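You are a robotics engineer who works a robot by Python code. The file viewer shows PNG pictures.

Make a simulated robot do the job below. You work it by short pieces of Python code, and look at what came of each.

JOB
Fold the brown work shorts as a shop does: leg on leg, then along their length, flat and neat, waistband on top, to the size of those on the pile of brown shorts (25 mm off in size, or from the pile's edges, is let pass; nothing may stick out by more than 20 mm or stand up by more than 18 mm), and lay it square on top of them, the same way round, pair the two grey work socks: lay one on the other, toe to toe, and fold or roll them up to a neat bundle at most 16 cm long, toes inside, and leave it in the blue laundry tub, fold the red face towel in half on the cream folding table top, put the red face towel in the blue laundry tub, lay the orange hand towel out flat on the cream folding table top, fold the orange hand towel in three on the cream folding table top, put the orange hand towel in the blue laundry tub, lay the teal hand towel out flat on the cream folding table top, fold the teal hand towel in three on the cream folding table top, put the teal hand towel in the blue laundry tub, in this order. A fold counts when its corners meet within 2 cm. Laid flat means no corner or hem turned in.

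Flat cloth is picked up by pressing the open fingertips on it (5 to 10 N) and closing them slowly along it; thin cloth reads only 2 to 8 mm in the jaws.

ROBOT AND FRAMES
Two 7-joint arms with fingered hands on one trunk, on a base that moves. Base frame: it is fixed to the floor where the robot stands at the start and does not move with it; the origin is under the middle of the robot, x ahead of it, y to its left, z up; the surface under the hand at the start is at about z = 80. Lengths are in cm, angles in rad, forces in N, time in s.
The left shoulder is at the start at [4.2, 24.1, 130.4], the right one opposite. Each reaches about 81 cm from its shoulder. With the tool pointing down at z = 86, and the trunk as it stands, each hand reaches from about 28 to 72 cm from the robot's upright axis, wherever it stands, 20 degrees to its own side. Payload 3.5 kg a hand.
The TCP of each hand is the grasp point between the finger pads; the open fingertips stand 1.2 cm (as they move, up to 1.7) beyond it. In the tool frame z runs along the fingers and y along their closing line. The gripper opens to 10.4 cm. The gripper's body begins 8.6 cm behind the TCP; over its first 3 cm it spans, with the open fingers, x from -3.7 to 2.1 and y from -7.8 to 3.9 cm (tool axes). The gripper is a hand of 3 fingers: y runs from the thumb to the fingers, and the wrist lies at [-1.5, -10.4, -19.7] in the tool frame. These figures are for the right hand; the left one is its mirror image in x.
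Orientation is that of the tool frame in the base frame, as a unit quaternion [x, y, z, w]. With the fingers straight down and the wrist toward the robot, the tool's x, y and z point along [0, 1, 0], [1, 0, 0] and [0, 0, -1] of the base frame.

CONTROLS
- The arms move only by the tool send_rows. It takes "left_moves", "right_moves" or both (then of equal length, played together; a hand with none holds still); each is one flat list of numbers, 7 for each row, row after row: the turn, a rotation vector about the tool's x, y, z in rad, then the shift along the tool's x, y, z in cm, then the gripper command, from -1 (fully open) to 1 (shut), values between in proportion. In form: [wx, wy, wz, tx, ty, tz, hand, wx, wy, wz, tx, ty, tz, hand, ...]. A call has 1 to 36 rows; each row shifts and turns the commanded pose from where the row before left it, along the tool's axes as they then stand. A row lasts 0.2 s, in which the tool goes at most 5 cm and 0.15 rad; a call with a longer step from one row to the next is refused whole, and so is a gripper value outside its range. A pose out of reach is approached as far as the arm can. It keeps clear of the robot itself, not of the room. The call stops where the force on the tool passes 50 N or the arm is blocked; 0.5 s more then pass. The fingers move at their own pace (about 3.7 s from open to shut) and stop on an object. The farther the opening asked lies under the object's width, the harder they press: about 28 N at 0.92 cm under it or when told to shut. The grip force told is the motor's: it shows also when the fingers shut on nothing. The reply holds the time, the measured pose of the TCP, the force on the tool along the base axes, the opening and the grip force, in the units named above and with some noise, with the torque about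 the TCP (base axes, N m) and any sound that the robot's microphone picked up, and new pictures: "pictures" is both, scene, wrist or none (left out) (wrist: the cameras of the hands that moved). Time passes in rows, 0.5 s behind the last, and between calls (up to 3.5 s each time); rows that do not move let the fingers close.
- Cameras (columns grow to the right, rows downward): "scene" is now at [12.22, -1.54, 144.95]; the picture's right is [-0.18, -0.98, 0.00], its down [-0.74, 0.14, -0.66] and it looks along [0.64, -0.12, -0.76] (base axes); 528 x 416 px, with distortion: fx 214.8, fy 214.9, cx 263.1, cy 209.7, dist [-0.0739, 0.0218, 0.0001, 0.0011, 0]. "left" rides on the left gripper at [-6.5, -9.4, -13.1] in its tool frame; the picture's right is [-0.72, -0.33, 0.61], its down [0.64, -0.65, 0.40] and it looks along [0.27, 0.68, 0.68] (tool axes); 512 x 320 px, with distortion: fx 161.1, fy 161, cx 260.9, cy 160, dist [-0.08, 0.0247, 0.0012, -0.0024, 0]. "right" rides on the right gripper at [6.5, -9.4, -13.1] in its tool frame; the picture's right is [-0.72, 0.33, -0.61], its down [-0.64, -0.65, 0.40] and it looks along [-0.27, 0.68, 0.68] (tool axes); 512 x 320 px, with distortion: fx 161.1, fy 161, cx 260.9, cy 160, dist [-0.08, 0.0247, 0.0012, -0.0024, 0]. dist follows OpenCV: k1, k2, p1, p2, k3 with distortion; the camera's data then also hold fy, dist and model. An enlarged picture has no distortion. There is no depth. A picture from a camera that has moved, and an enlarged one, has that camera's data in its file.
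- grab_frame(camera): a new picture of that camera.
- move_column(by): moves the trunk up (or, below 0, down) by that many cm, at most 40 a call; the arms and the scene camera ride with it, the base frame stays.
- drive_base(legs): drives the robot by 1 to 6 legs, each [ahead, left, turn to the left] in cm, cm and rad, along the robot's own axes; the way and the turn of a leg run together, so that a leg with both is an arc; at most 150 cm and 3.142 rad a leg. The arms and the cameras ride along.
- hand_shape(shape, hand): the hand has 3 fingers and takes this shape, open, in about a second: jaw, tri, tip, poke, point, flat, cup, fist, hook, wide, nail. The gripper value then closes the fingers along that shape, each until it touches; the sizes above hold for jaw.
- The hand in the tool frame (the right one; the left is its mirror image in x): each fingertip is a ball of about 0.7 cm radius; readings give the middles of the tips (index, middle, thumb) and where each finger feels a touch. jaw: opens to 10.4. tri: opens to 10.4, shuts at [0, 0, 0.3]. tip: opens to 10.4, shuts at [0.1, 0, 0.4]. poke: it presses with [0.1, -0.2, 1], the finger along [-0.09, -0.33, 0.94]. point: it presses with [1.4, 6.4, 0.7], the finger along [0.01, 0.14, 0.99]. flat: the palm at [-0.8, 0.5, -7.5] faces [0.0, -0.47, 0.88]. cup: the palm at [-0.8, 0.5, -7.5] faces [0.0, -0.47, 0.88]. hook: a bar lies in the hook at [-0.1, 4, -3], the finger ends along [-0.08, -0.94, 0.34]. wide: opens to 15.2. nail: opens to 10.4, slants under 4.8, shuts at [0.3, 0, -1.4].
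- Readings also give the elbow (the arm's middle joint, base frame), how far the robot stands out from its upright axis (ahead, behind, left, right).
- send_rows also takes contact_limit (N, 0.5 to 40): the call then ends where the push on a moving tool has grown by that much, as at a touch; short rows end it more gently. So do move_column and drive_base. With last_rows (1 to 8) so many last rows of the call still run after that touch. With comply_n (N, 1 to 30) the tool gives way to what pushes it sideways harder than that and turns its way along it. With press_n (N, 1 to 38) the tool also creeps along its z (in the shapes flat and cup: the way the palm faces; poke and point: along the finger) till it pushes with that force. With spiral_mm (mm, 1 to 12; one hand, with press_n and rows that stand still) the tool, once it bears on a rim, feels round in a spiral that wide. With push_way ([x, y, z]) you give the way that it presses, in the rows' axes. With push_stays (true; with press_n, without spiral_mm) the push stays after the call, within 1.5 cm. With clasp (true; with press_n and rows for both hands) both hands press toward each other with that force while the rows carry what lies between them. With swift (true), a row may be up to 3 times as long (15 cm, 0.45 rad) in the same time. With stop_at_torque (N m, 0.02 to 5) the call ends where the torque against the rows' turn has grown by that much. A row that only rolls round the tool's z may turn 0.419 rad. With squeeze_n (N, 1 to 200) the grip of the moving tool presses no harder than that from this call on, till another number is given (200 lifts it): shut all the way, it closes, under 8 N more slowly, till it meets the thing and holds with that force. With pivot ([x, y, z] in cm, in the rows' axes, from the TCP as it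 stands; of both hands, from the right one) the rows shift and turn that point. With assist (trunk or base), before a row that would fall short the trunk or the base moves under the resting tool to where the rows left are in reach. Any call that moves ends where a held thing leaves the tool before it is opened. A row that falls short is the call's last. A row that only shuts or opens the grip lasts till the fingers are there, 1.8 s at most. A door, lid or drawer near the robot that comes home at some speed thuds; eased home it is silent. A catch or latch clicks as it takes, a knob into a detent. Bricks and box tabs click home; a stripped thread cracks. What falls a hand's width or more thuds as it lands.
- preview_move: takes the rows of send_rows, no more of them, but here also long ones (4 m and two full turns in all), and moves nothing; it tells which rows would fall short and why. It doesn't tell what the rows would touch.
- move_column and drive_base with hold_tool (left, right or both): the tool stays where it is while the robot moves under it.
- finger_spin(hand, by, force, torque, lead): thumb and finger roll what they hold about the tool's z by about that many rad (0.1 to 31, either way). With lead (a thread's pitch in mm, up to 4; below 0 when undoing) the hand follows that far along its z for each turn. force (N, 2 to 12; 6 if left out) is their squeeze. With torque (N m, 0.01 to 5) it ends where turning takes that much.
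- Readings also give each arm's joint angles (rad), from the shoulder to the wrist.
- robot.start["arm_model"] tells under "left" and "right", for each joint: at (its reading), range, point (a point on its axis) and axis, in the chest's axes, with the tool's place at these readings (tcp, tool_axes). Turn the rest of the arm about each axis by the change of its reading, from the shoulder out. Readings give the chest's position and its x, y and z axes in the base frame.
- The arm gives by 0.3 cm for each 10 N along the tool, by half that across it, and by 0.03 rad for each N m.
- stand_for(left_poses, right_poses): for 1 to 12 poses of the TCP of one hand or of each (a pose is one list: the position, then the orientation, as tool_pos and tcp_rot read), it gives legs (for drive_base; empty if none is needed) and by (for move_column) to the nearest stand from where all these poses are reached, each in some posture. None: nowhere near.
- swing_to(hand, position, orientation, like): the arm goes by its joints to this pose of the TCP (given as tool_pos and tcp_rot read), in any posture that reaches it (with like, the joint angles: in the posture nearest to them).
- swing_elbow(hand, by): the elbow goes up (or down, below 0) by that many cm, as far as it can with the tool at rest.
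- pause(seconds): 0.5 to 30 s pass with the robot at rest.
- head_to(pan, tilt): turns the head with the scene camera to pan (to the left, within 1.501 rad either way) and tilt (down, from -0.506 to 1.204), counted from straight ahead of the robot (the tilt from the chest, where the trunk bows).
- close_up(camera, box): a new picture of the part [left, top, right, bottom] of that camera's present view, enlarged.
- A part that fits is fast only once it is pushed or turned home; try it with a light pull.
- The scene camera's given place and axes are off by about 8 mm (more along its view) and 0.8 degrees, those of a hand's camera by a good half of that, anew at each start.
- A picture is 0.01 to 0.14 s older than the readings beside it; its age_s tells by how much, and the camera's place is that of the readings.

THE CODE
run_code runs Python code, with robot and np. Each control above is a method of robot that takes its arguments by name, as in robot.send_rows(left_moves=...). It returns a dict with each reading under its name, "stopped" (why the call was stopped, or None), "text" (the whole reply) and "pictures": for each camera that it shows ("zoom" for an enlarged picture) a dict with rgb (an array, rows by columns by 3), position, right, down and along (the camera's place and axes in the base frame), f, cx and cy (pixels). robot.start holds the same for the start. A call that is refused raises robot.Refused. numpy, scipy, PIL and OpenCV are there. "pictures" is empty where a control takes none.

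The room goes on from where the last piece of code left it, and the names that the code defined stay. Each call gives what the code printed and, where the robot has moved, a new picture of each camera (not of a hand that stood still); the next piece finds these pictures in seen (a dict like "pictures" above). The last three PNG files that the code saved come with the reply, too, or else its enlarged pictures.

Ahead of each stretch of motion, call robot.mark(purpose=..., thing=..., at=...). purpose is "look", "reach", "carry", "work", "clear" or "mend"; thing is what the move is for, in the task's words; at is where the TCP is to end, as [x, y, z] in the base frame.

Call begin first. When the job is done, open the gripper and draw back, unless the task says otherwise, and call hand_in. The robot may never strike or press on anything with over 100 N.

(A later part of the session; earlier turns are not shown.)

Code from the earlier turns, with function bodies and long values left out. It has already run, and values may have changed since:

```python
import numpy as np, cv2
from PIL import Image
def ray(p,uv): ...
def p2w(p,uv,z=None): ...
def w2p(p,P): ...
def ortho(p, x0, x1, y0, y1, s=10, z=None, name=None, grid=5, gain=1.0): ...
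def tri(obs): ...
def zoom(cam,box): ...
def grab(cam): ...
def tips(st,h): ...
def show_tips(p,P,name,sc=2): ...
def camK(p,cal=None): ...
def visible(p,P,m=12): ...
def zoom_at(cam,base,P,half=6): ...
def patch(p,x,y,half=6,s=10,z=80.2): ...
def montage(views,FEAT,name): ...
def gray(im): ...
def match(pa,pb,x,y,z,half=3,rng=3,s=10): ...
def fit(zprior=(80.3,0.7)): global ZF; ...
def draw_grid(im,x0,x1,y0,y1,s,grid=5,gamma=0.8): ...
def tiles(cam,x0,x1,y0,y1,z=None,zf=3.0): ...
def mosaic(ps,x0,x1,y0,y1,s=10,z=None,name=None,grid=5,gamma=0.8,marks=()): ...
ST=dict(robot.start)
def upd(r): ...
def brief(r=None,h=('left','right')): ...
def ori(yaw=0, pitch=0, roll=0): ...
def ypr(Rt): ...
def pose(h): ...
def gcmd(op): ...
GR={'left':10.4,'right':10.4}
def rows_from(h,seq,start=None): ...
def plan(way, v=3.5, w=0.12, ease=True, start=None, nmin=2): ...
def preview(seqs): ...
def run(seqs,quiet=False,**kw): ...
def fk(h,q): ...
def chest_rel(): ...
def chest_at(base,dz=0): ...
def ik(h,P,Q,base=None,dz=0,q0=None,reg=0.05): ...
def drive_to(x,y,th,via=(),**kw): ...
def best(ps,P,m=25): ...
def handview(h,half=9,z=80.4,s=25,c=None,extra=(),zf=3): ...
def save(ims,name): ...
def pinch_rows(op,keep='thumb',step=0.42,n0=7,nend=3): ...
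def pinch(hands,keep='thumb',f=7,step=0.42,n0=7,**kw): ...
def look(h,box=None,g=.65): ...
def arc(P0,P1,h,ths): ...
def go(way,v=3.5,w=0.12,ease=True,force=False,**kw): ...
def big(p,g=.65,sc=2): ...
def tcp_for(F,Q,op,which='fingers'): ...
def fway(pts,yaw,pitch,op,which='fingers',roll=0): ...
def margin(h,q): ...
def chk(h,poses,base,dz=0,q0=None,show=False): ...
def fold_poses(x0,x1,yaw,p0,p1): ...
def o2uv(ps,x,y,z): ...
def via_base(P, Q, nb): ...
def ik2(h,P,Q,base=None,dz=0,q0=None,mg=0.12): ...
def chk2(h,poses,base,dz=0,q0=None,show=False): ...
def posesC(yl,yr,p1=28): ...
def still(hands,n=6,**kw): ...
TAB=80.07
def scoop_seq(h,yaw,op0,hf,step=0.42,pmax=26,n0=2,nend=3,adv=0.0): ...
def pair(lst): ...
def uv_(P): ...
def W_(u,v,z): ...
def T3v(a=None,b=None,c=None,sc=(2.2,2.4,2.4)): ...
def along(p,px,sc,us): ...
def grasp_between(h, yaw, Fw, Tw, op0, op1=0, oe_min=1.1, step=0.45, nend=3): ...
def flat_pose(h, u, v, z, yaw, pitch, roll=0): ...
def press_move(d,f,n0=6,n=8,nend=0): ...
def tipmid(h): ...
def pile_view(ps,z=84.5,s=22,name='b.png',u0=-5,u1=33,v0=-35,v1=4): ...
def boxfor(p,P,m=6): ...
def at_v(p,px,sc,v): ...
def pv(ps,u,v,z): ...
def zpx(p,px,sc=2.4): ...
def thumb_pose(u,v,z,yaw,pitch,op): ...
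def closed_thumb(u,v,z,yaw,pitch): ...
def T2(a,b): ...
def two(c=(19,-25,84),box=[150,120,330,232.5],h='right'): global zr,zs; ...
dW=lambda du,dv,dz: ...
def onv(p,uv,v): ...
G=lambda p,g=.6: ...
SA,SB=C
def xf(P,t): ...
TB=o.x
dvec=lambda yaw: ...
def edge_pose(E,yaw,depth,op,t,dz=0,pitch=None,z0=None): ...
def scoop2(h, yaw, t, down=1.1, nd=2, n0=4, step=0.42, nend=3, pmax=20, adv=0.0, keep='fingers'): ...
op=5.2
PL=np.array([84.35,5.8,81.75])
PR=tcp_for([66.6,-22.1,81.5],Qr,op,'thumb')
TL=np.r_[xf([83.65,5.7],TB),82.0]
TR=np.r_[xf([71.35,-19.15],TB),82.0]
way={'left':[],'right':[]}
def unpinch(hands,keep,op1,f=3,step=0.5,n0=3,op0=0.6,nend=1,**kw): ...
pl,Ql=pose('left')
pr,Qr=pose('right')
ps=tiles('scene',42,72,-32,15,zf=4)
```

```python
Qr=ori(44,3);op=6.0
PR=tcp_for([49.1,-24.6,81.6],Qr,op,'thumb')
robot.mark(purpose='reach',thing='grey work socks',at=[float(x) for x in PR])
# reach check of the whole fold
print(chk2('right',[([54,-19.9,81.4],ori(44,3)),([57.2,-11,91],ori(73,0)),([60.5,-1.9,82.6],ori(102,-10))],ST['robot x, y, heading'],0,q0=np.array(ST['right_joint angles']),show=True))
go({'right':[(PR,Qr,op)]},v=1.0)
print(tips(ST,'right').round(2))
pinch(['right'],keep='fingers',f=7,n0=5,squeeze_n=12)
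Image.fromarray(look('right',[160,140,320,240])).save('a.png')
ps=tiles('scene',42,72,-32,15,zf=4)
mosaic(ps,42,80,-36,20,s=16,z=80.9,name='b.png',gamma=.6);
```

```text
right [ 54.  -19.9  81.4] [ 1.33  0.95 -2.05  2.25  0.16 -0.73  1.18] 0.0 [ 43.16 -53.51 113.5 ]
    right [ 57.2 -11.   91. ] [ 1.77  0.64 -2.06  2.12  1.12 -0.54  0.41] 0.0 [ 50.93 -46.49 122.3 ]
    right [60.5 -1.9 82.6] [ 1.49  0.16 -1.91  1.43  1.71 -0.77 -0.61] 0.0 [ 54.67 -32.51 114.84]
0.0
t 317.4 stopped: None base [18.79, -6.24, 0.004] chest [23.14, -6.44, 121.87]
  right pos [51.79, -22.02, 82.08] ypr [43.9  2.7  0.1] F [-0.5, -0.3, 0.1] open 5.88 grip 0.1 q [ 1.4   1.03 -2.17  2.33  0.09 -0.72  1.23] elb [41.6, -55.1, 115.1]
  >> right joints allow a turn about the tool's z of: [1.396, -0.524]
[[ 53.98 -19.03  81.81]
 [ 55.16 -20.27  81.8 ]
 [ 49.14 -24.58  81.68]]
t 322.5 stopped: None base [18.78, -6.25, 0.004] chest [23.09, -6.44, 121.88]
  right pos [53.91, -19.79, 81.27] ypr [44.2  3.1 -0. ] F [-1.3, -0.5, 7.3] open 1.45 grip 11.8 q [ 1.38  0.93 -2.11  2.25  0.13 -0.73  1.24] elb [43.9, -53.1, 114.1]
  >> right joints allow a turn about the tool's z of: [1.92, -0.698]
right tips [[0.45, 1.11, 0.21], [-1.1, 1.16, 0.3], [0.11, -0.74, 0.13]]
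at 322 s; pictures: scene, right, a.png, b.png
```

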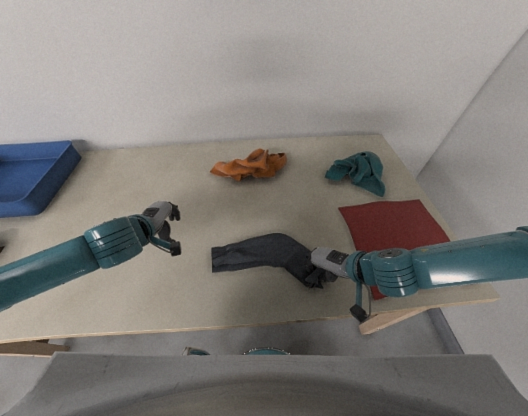

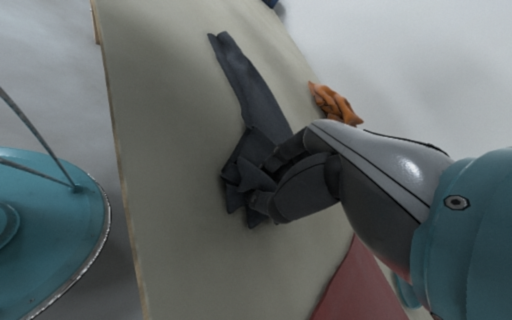

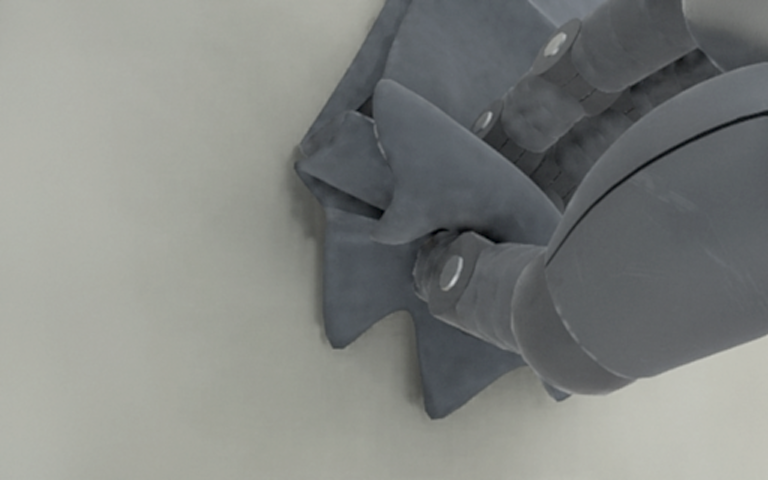

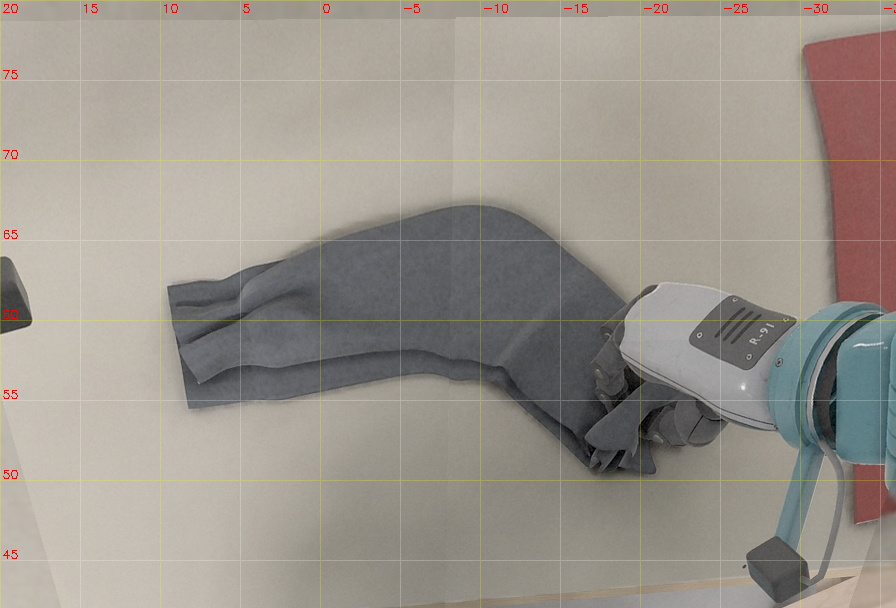

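```python
pr,Qr=pose('right')
E1=np.array([60.2,-1.9,82.7]);apex=(pr+E1)/2;apex[2]=90.8
robot.mark(purpose='work',thing='grey work socks',at=[float(x) for x in E1])
go({'right':[(pr+(apex-pr)*.5,ori(58,2),0),(apex,ori(73,0),0)]},v=2.0)
Image.fromarray(look('right',[100,100,340,250])).save('a.png')
b=grab('scene');uv=w2p(b,np.array([[58,-6,84]]))[0]
z=zoom('scene',[uv[0]-66,uv[1]-52,uv[0]+66,uv[1]+52]);Image.fromarray(G(z)).resize((1056,832),Image.LANCZOS).save('b.png')
```

```text
t 324.7 stopped: None base [18.78, -6.25, 0.004] chest [23.17, -6.45, 121.77]
  right pos [57.17, -10.97, 90.44] ypr [72.8 -0.1  0.3] F [-0.4, -0.4, -0.5] open 1.2 grip 11.9 q [ 2.01  0.48 -2.38  2.11  0.9  -0.29  0.8 ] elb [52.2, -42.4, 128.4]
  >> right joints allow a turn about the tool's z of: [2.443, 0.0]
at 325 s; pictures: scene, right, a.png, b.png
```

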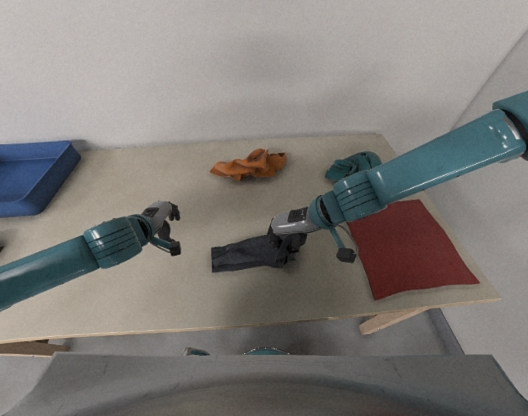

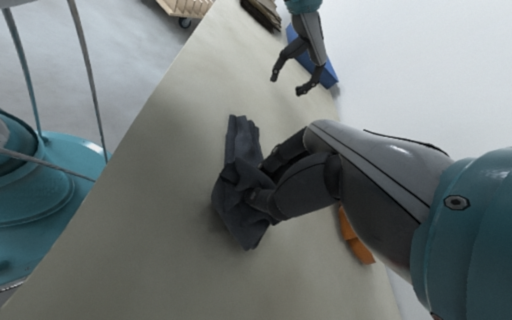

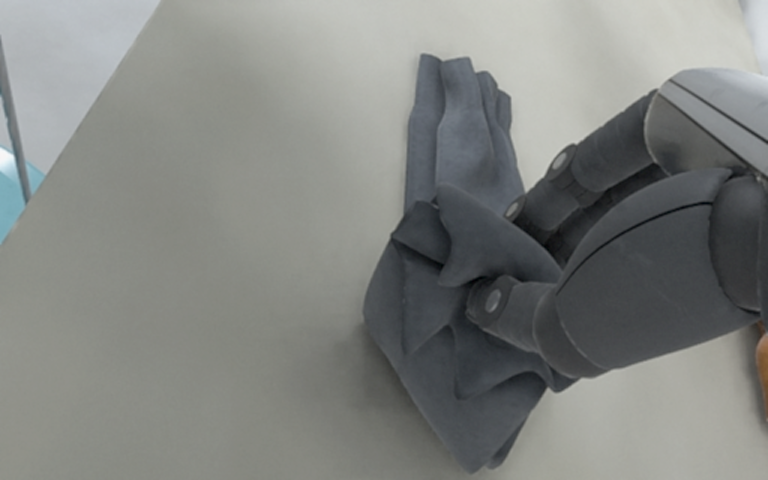

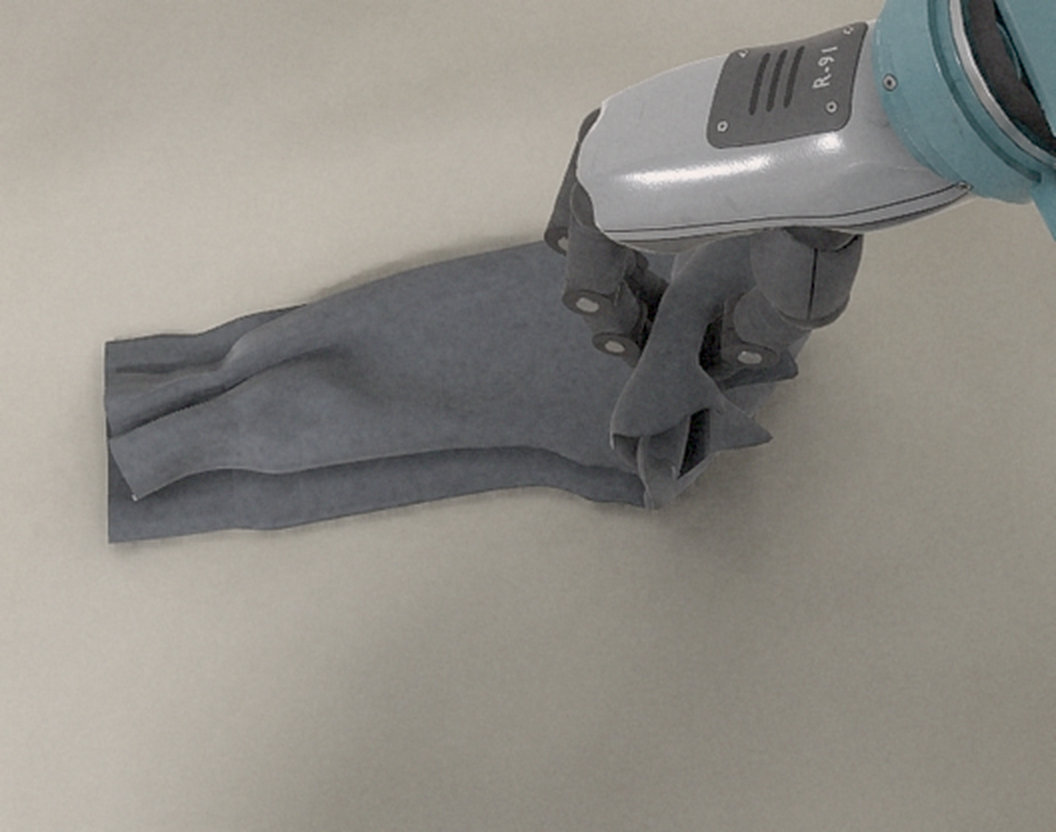

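```python
pr,Qr=pose('right')
E1=np.array([60.3,-1.8,82.9])
go({'right':[((pr+E1)/2,ori(88,-3),0),(E1,ori(101,-6),0)]},v=2.0)
Image.fromarray(look('right',[120,120,360,270])).save('a.png')
ps=tiles('scene',48,72,-20,15,zf=5)
mosaic(ps,46,76,-22,16,s=24,z=81.3,name='b.png',gamma=.6);
```

```text
t 328.6 stopped: None base [18.78, -6.25, 0.004] chest [23.13, -6.43, 121.88]
  right pos [60.23, -1.75, 82.92] ypr [101.3  -6.1  -0.2] F [-0.6, -0.3, 0.2] open 0.8 grip 11.9 q [ 1.32  0.24 -1.67  1.46  1.53 -0.89 -0.62] elb [53.1, -34.7, 110.5]
  >> right joints allow a turn about the tool's z of: [2.269, -1.222]
at 330 s; pictures: scene, right, a.png, b.png
```

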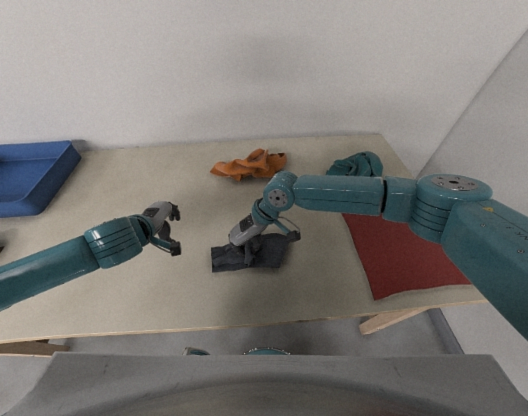

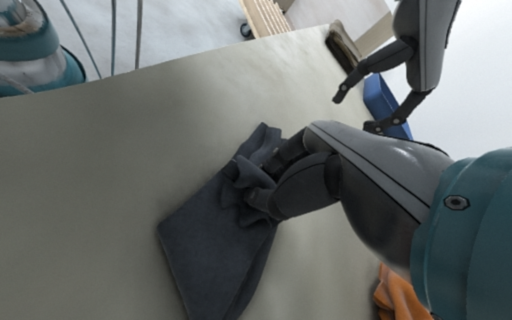

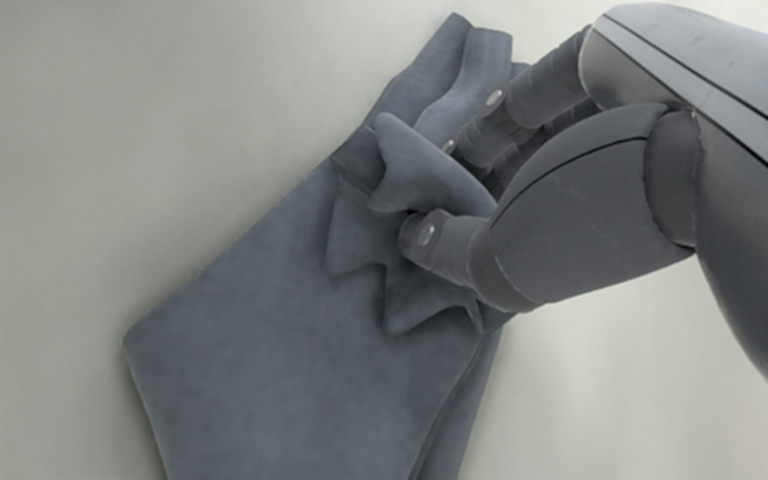

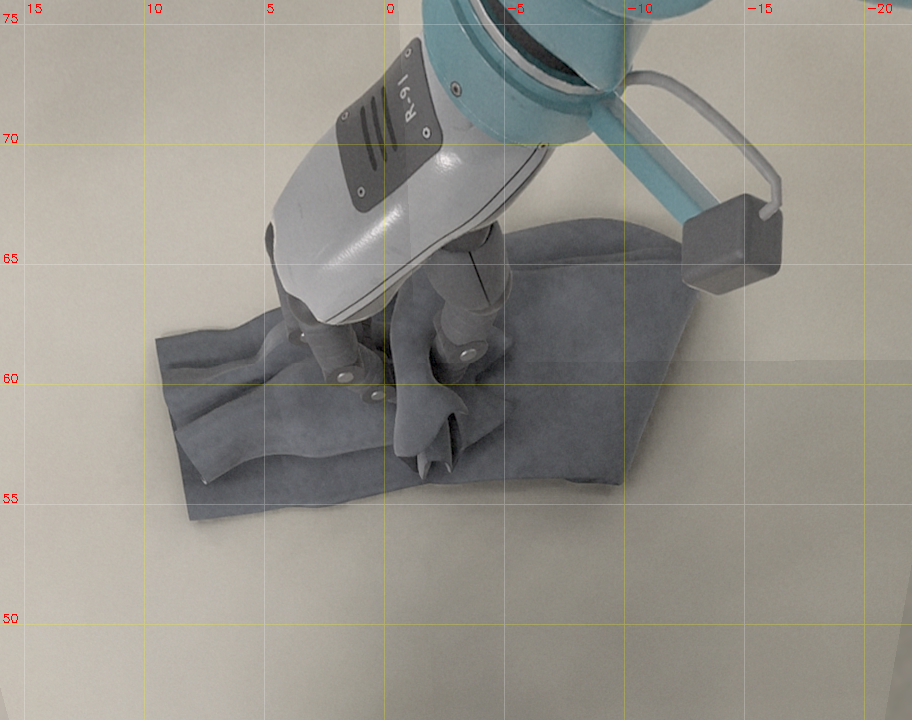

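```python
pr,Qr=pose('right');F=tips(ST,'right')[:2].mean(0);F[2]=81.9
Q2=ori(101,-5)
w=[(tcp_for(F,Q2,0.8,'fingers'),Q2,0.6),(tcp_for(F,Q2,4.6,'fingers'),Q2,4.6),(tcp_for(F+[0,0,4.0],Q2,5.2,'fingers'),Q2,5.2),([64,-27,91],ori(85,15),4.5)]
robot.mark(purpose='clear',thing='grey work socks',at=[64,-27,91])
sq=plan({'right':w[:2]},v=0.5,ease=False);sq2=plan({'right':w[2:]},v=3.2,start={'right':w[1]});sq['right']+=sq2['right']
preview(sq);run(sq)
ps=tiles('scene',48,72,-20,15,zf=5)
mosaic(ps,46,76,-22,16,s=24,z=81.3,name='b.png',gamma=.6);
def wz(cam,P,half,g=.6):
    b=grab(cam);uv=w2p(b,np.array([P]))[0];H,W=b['rgb'].shape[:2];hh=half*H/W
    x0=np.clip(uv[0]-half,0,W-2*half);y0=np.clip(uv[1]-hh,0,H-2*hh);z=zoom(cam,[x0,y0,x0+2*half,y0+2*hh]);return z
zl=wz('left',[60,-2,81],90);zr=wz('right',[60,-2,81],80)
Image.fromarray(np.hstack([cv2.resize(G(z),None,fx=1.5,fy=1.5,interpolation=cv2.INTER_CUBIC) for z in(zl,zr)])).save('a.png')
```

```text
preview: every row is in reach
right fingertips at the last pose, as now bent (base frame): [[63.6, -25.7, 90.9], [65.2, -26.0, 91.0], [63.7, -27.5, 90.7]]
t 334.4 stopped: None base [18.79, -6.24, 0.004] chest [23.14, -6.44, 121.89]
  right pos [64.05, -27.0, 91.03] ypr [85.1 14.8  0.1] F [0.0, 0.4, -0.3] open 4.58 grip 0.0 q [ 1.11  1.06 -1.26  1.67  2.14 -0.93 -1.25] elb [40.2, -55.3, 113.0]
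  >> right joints allow a turn about the tool's z of: [0.524, -2.443]
at 334 s; pictures: scene, right, b.png, a.png
```

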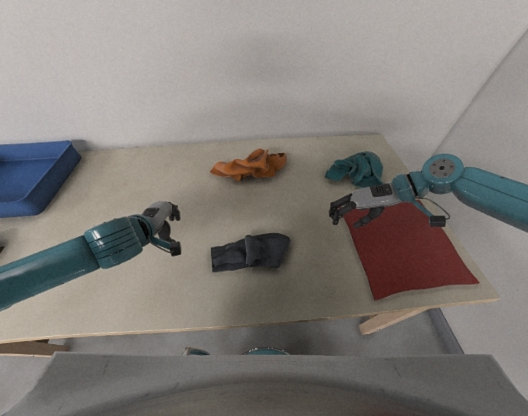

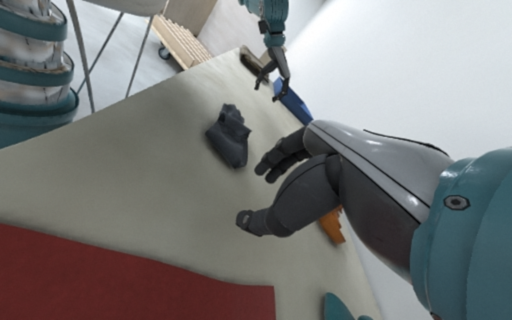

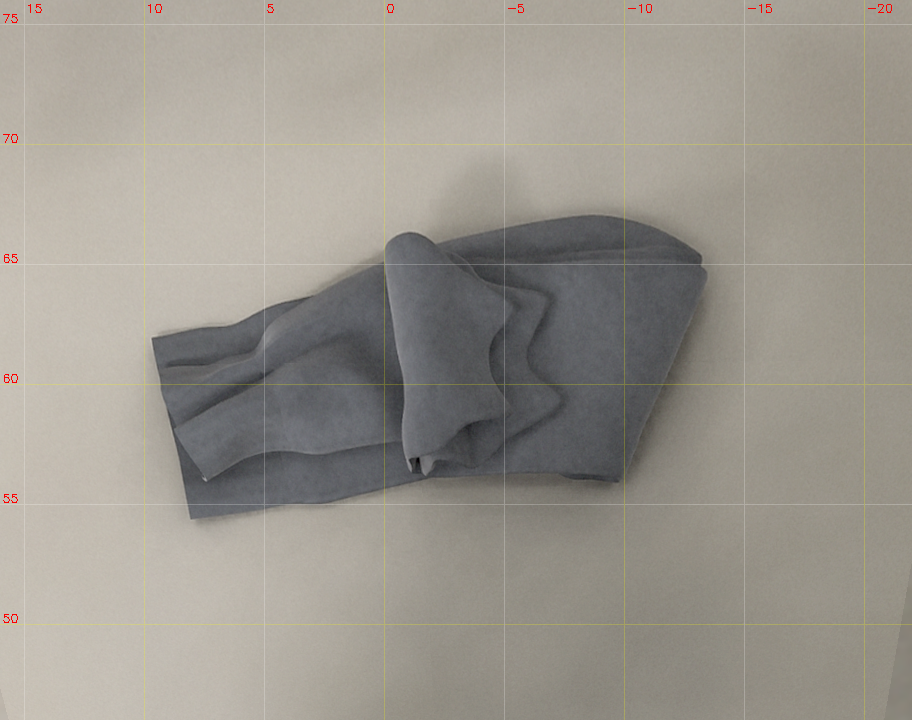

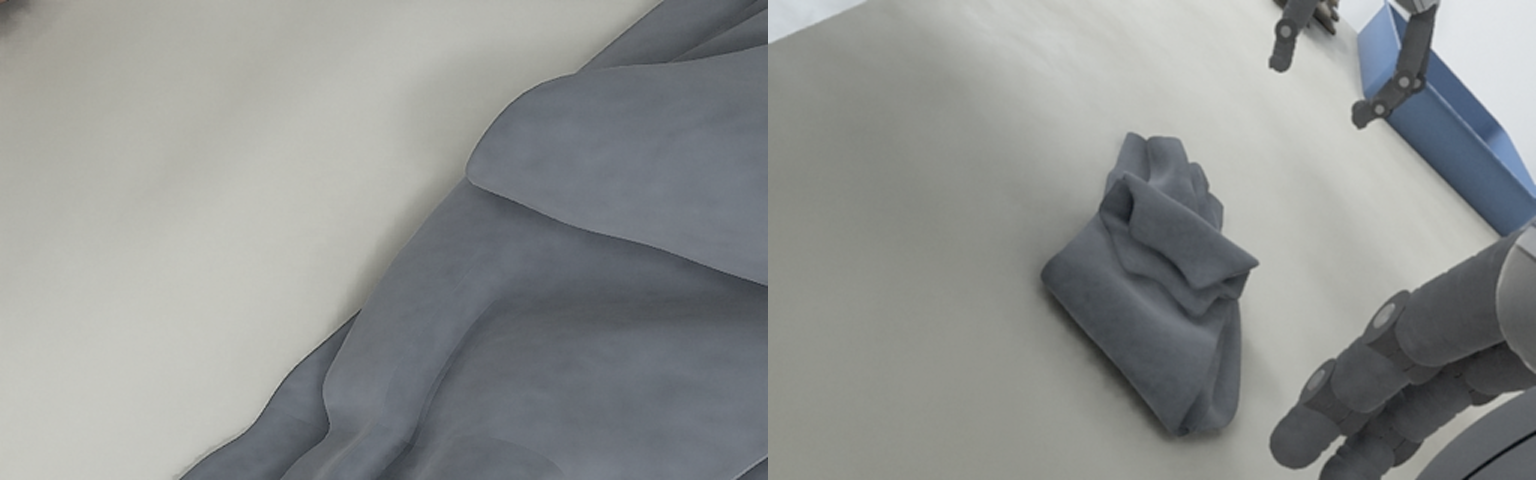

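```python
yw=-108;op=3.2
Tt=np.array([61.4,-8.25,TAB+0.7+0.9])
Q0=ori(yw,-10.5)
P0=tcp_for(Tt+[0,0,1.6],Q0,op,'thumb')
robot.mark(purpose='reach',thing='grey work socks',at=[float(x) for x in P0])
go({'left':[([61.5,2,90],ori(-50,2),4.0),(P0+[0,0.8,3.5],ori(-100,-9),3.3),(P0,Q0,op)]},v=3.2,w=0.13)
print(tips(ST,'left').round(2))
zr=wz('right',[60,-8,82],70)
Image.fromarray(np.hstack([look('left',[190,130,370,242]),cv2.resize(G(zr),None,fx=1.5,fy=1.5,interpolation=cv2.INTER_CUBIC)])).save('a.png')
Image.fromarray(handview('left',8,81.0,30)).save('b.png')
```

```text
t 338.4 stopped: None base [18.78, -6.24, 0.004] chest [23.14, -6.44, 121.89]
  left pos [60.67, -10.51, 83.16] ypr [-108.1  -10.6    0.2] F [0.2, 0.4, 0.6] open 3.23 grip 0.0 q [ 1.16  0.18 -1.41  1.4   1.36 -1.19 -0.77] elb [51.3, 20.2, 106.8]
  >> left joints allow a turn about the tool's z of: [1.047, -2.269]
[[ 59.45 -12.42  82.35]
 [ 61.12 -12.98  82.3 ]
 [ 61.43  -8.23  83.3 ]]
at 338 s; pictures: scene, left, a.png, b.png
```

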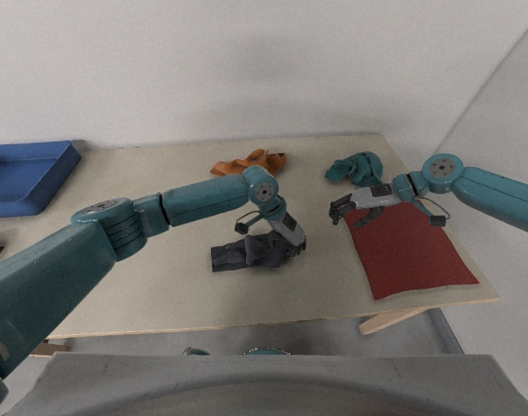

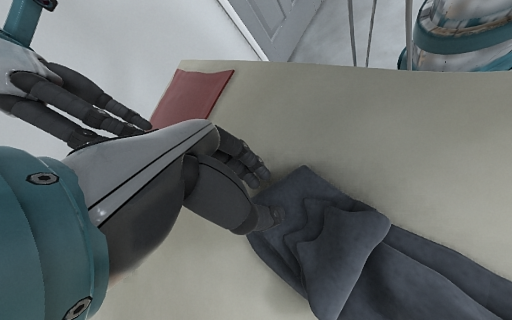

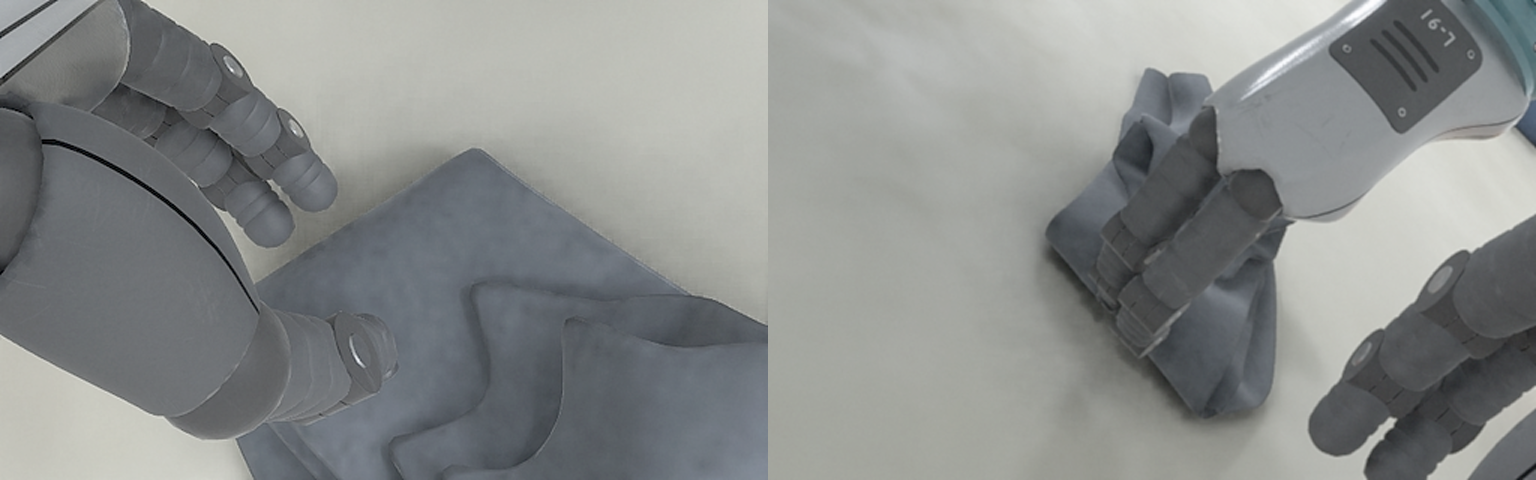

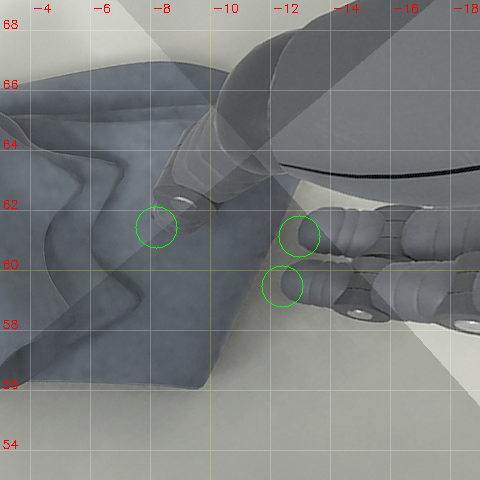

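```python
op=3.7;Q0=ori(yw,-8.5);Tt=np.array([61.5,-7.9,TAB+0.7+0.85])
go({'left':[(tcp_for(Tt+[0,0,0.3],Q0,op,'thumb'),Q0,op)]},v=0.6)
print(tips(ST,'left').round(2))
sq={'left':scoop2('left',yw,.8,down=0.2,nd=1,n0=3,pmax=11,keep='thumb')}
run(sq,press_n=4,squeeze_n=12)
print(tips(ST,'left').round(2),ST['left_fingertips'])
zr=wz('right',[60,-8,82],55)
Image.fromarray(np.hstack([look('left',[200,140,360,240]),cv2.resize(G(zr),None,fx=1.5,fy=1.5,interpolation=cv2.INTER_CUBIC)])).save('a.png')
z=wz('scene',[60,-4,82],50);Image.fromarray(G(z)).resize((1056,832),Image.LANCZOS).save('b.png')
```

```text
t 339.7 stopped: None base [18.79, -6.25, 0.004] chest [23.13, -6.44, 121.89]
  left pos [60.7, -10.34, 81.8] ypr [-108.1   -8.6   -0.1] F [0.3, 0.0, 1.3] open 3.61 grip 0.0 q [ 1.13  0.18 -1.4   1.36  1.38 -1.16 -0.83] elb [50.8, 20.4, 106.0]
  >> left joints allow a turn about the tool's z of: [1.047, -2.443]
[[ 59.38 -12.44  81.04]
 [ 60.94 -12.99  81.07]
 [ 61.53  -7.82  81.9 ]]
t 343.4 stopped: None base [18.79, -6.25, 0.004] chest [23.12, -6.46, 121.89]
  left pos [61.23, -8.86, 81.58] ypr [-107.7  -10.7    0.2] F [0.4, -2.0, 3.8] open 0.89 grip 12.3 q [ 1.13  0.21 -1.4   1.38  1.36 -1.17 -0.82] elb [50.8, 21.1, 106.2]
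  >> left joints allow a turn about the tool's z of: [1.047, -2.443]
[[ 60.35  -9.61  81.01]
 [ 61.95 -10.21  80.93]
 [ 61.24  -8.03  81.55]] [[-0.61, 1.07, 0.38], [1.09, 1.17, 0.44], [-0.24, -0.77, 0.18]]
at 347 s; pictures: scene, left, a.png, b.png
```

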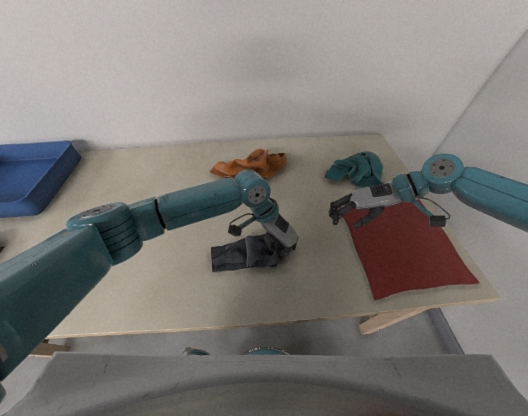

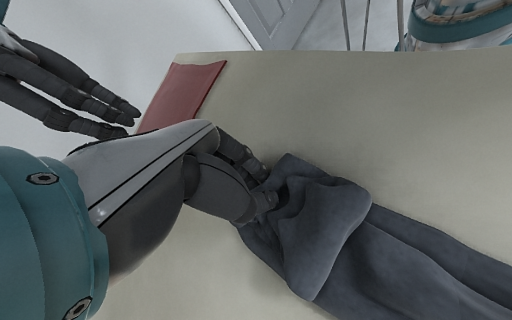

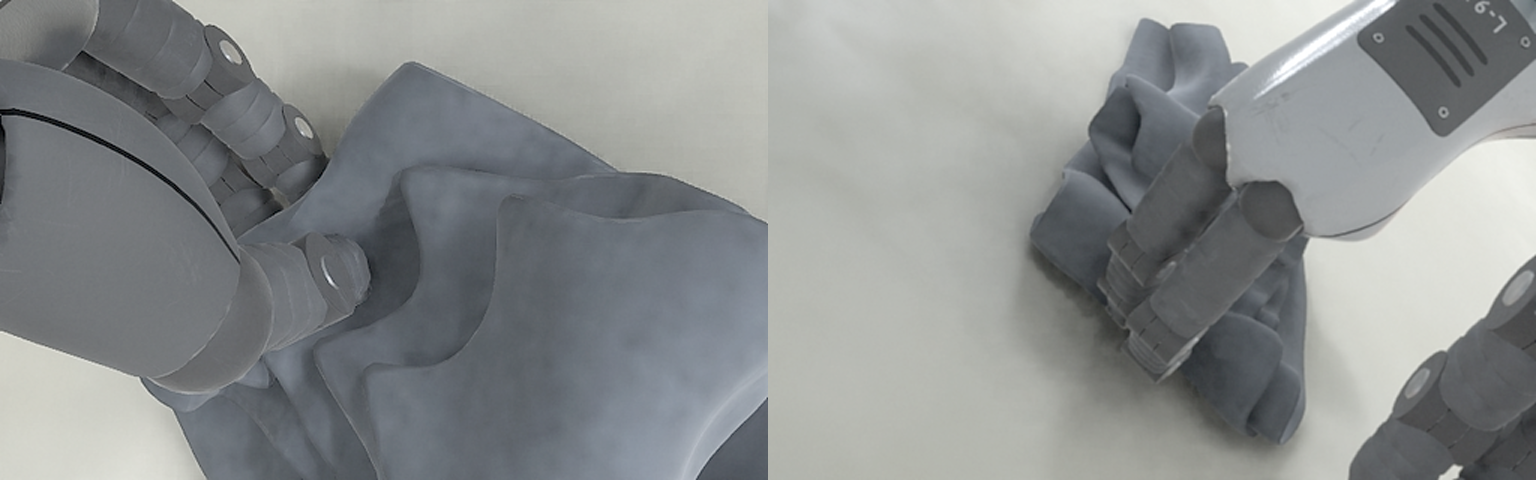

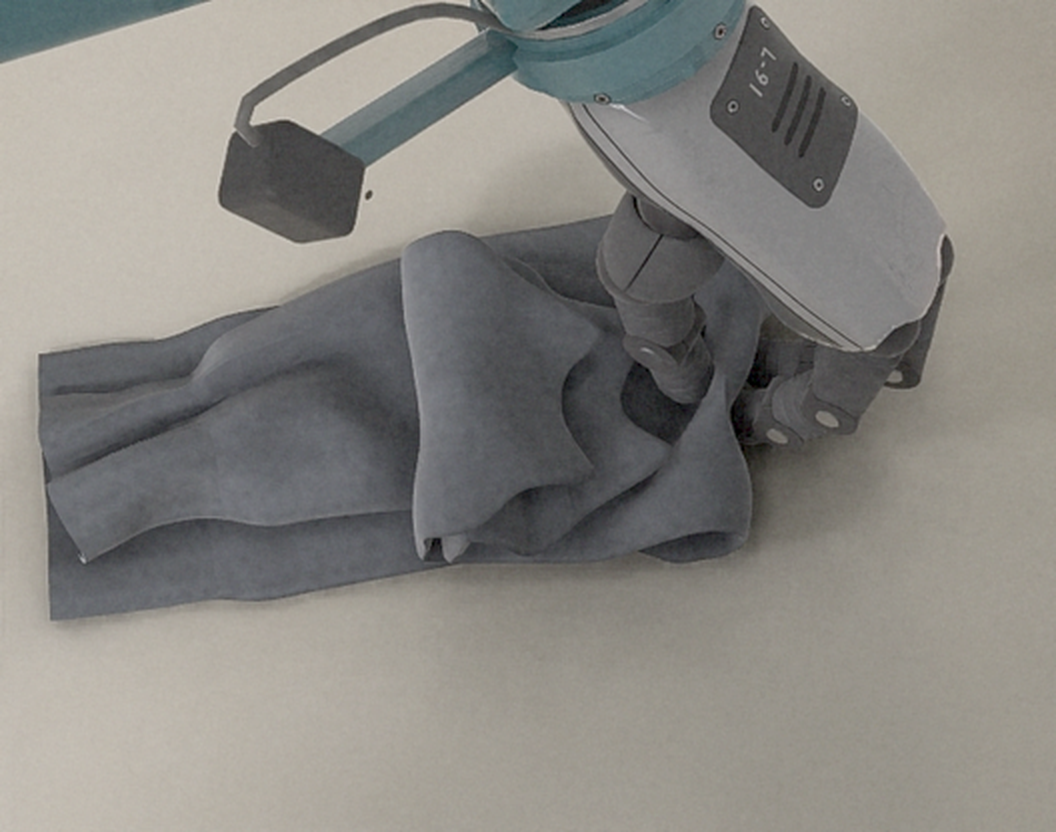

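```python
pl,Ql=pose('left');E2=np.array([57.7,7.8,84.2]);ap=np.array([59.5,-0.6,89.2])
robot.mark(purpose='work',thing='grey work socks',at=[float(x) for x in E2])
go({'left':[((pl+ap)/2+[0,-0.4,0.4],ori(-96,-6),0),(ap,ori(-81,10),0),((ap+E2)/2+[0,0.3,0.6],ori(-66,27),0),(E2,ori(-54,42),0)]},v=1.7,w=0.1)
print(tips(ST,'left').round(2),ST['left_fingertips'])
zr=wz('right',[59,3,82],50)
Image.fromarray(np.hstack([look('left',[190,130,370,242]),cv2.resize(G(zr),None,fx=1.5,fy=1.5,interpolation=cv2.INTER_CUBIC)])).save('a.png')
ps=tiles('scene',48,72,-10,15,zf=5)
mosaic(ps,46,76,-14,20,s=26,z=82,name='b.png',gamma=.6);
```

```text
t 351.8 stopped: None base [18.78, -6.24, 0.004] chest [23.14, -6.44, 121.89]
  left pos [57.74, 7.86, 84.07] ypr [-54.2  41.8   0.1] F [-2.7, 0.8, 2.3] open 0.84 grip 12.0 q [-0.08  0.82 -0.44  1.93  2.18 -0.37 -1.64] elb [23.3, 38.7, 100.0]
  >> left joints allow a turn about the tool's z of: [4.712, -1.745]
[[57.86  6.65 84.5 ]
 [59.31  7.55 84.52]
 [57.5   8.19 83.46]] [[-0.61, 1.07, 0.38], [1.09, 1.17, 0.44], [0.0, -0.71, 0.19]]
at 356 s; pictures: scene, left, a.png, b.png
```

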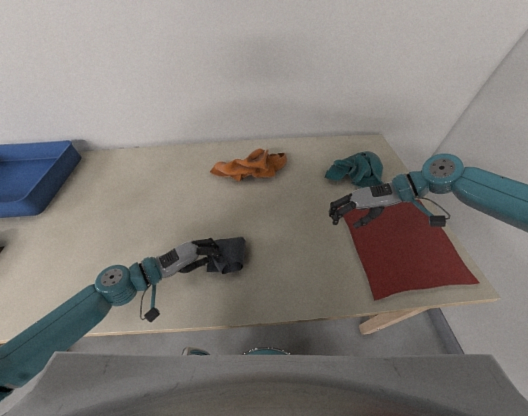

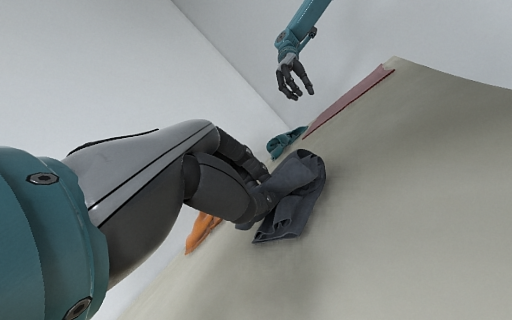

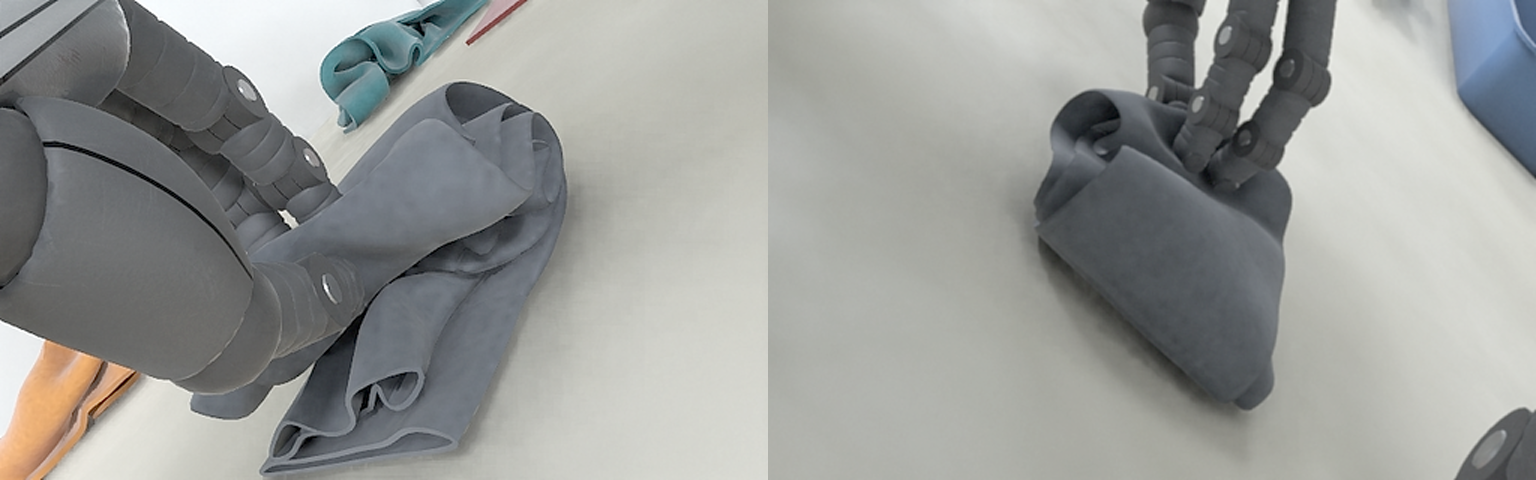

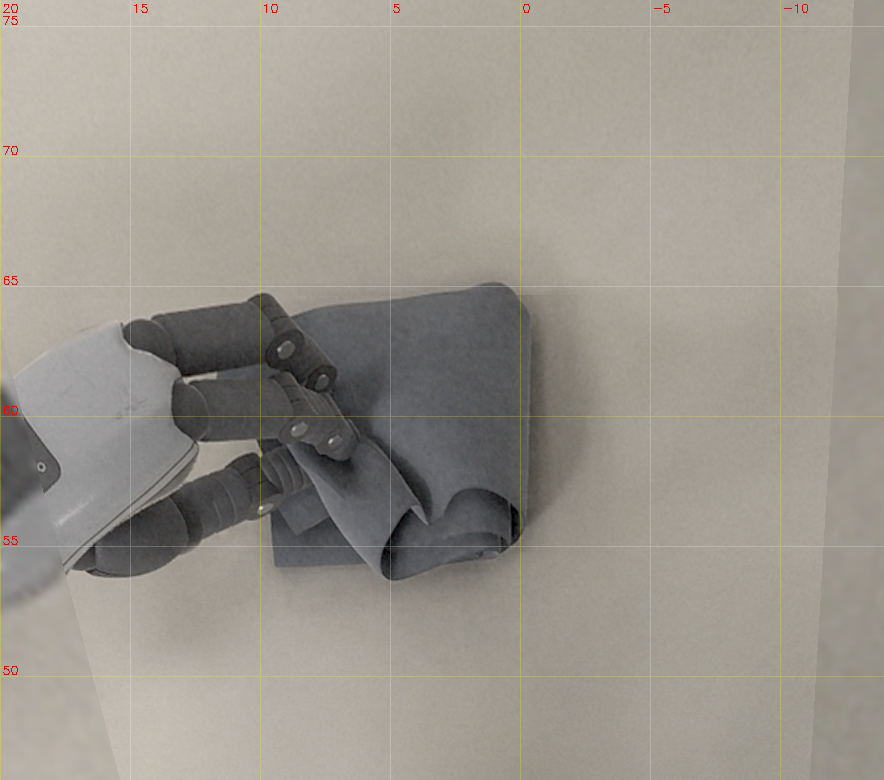

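```python
pl,Ql=pose('left');T=tips(ST,'left')[2];Q2=ori(-62,42)
T1=T+[0.1,0.3,-0.4]
w=[(tcp_for(T1,Q2,0.6,'thumb'),Q2,0.6),(tcp_for(T1,Q2,3.0,'thumb'),Q2,3.0),(tcp_for(T1+[-1.5,3.8,0.1],Q2,3.8,'thumb'),Q2,3.8)]
w2=[([57,17,88.5],ori(-45,35),4.2),([60,25,93],ori(-15,20),4.5)]
robot.mark(purpose='clear',thing='grey work socks',at=[60,25,93])
sq=plan({'left':w},v=0.9,ease=False);sq['left']+=plan({'left':w2},v=2.8,start={'left':w[-1]})['left']
preview(sq);run(sq)
zr=wz('right',[59,4,82],45);zl=wz('left',[59,4,82],70)
Image.fromarray(np.hstack([cv2.resize(G(z),None,fx=1.5,fy=1.5,interpolation=cv2.INTER_CUBIC) for z in(zl,zr)])).save('a.png')
ps=tiles('scene',48,72,-10,15,zf=5)
mosaic(ps,46,76,-14,20,s=26,z=82,name='b.png',gamma=.6);
```

```text
preview: left hand would fall short: row 20, 21, 22 (row 20: joint 1, 5 at its end (1 is at the shoulder); short by 0.5 cm and 0.035 rad; another posture of the arm reaches the last pose; with assist the robot looks for a place from which the rows are in reach)
left fingertips at the last pose, as now bent (base frame): [[60.9, 24.1, 93.0], [61.4, 25.8, 93.0], [59.3, 25.2, 92.6]]
t 361.4 stopped: None base [18.79, -6.25, 0.004] chest [23.14, -6.44, 121.89]
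  left pos [58.86, 23.41, 91.98] ypr [-21.5  24.1  -0.9] F [-1.3, 0.9, 1.8] open 4.37 grip 0.0 q [-1.1   1.48  0.54  2.35  2.87  0.39 -1.62] elb [24.6, 47.8, 118.9]
  >> left hand out of reach, approached as far as the arm can: row 20 (row 20: joint 1, 5 at its end (1 is at the shoulder); short by 0.5 cm and 0.035 rad) | left joints allow a turn about the tool's z of: [0.0, -0.524]
at 361 s; pictures: scene, left, a.png, b.png
```

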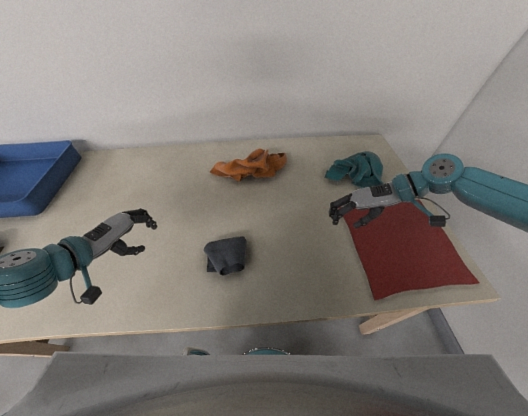

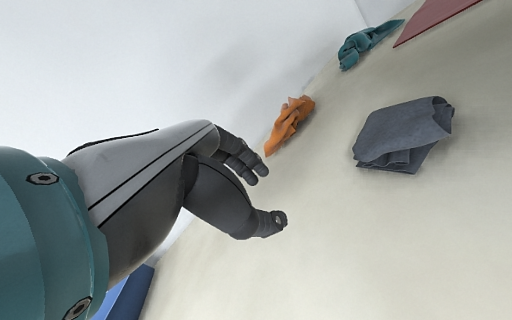

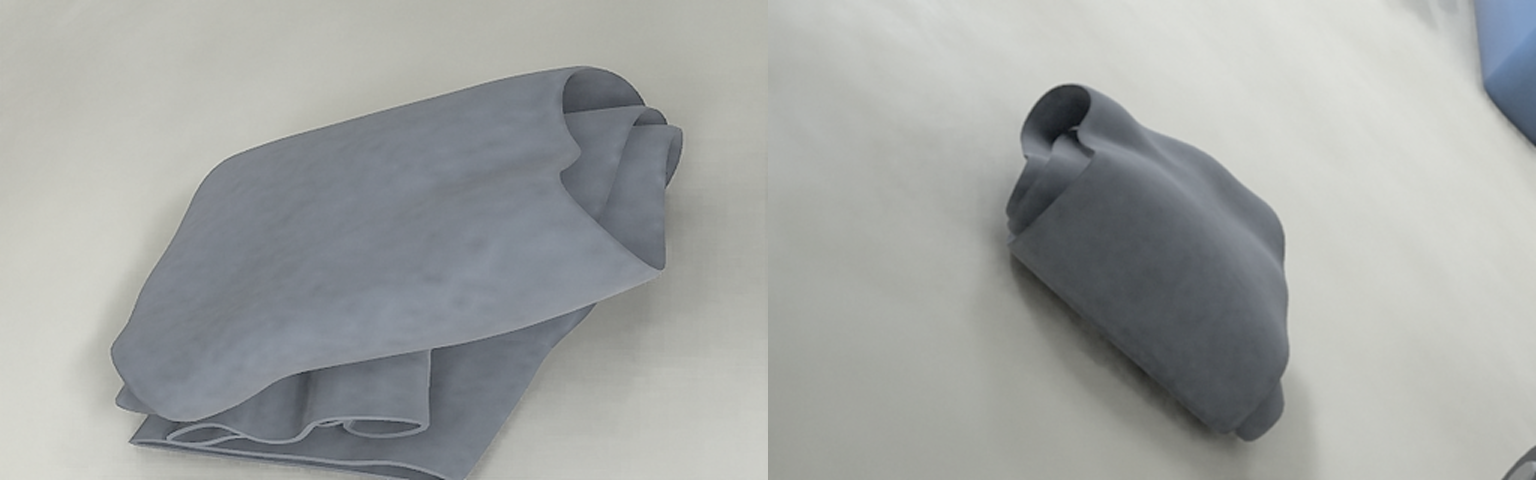

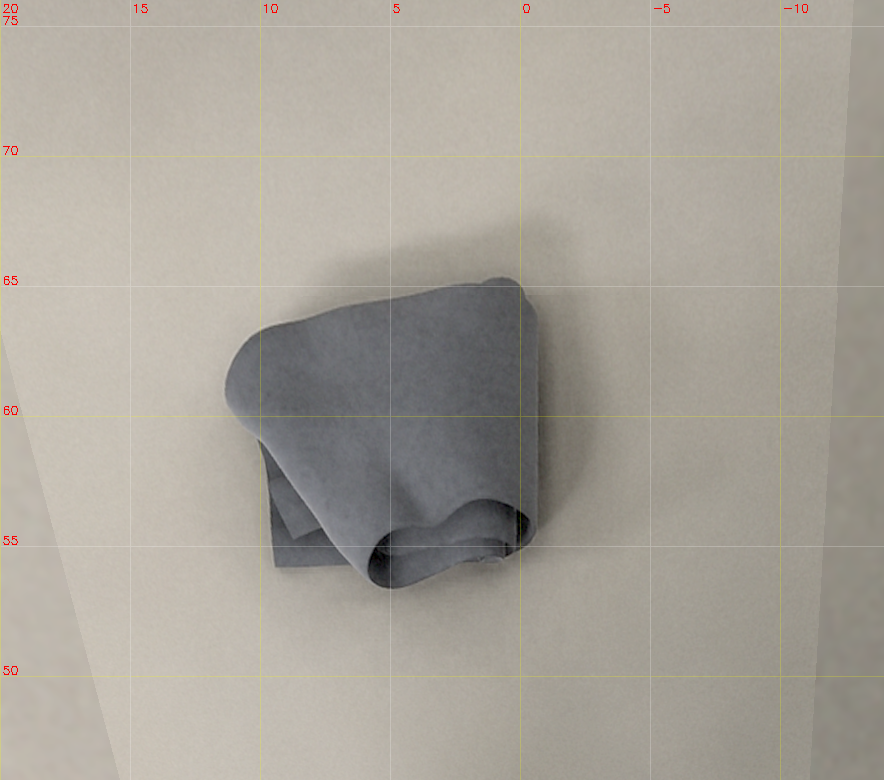

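```python
PQ=lambda P,Q:[float(x) for x in np.r_[P,Q.as_quat()]]
poses=[([80,98,93],ori(92,20)),([80,88,82.5],ori(92,14))]
r=robot.stand_for(right_poses=[PQ(*p) for p in poses]);print(r['text'])
tw_r=[([100,84,98],ori(10,15)),([89,83,83],ori(10,15))];tw_l=[([98,106,98],ori(0,15)),([87,105,83],ori(0,15))]
r=robot.stand_for(right_poses=[PQ(*p) for p in tw_r],left_poses=[PQ(*p) for p in tw_l]);print(r['text'])
for b in ([27,62,.5],[27,58,.6],[25,62,.6],[27,68,.3],[27,66,.45],[28,72,.1],[30,52,.7]):
    print(b,chk2('right',poses,b,0),chk2('right',tw_r,b,0),chk2('left',tw_l,b,0))
```

```text
legs: [[7.5, 60.0, 0.0], [0.0, 0.0, 1.047]]
by: -10.0
legs: None
by: None
[27, 62, 0.5] 0.0 0.0 7.08
[27, 58, 0.6] 0.0 0.0 10.53
[25, 62, 0.6] 0.0 0.0 11.02
[27, 68, 0.3] 0.0 0.0 1.2
[27, 66, 0.45] 0.0 0.0 4.92
[28, 72, 0.1] 0.06 0.42 0.0
[30, 52, 0.7] 0.0 0.0 12.48
at 361 s; pictures: scene
```

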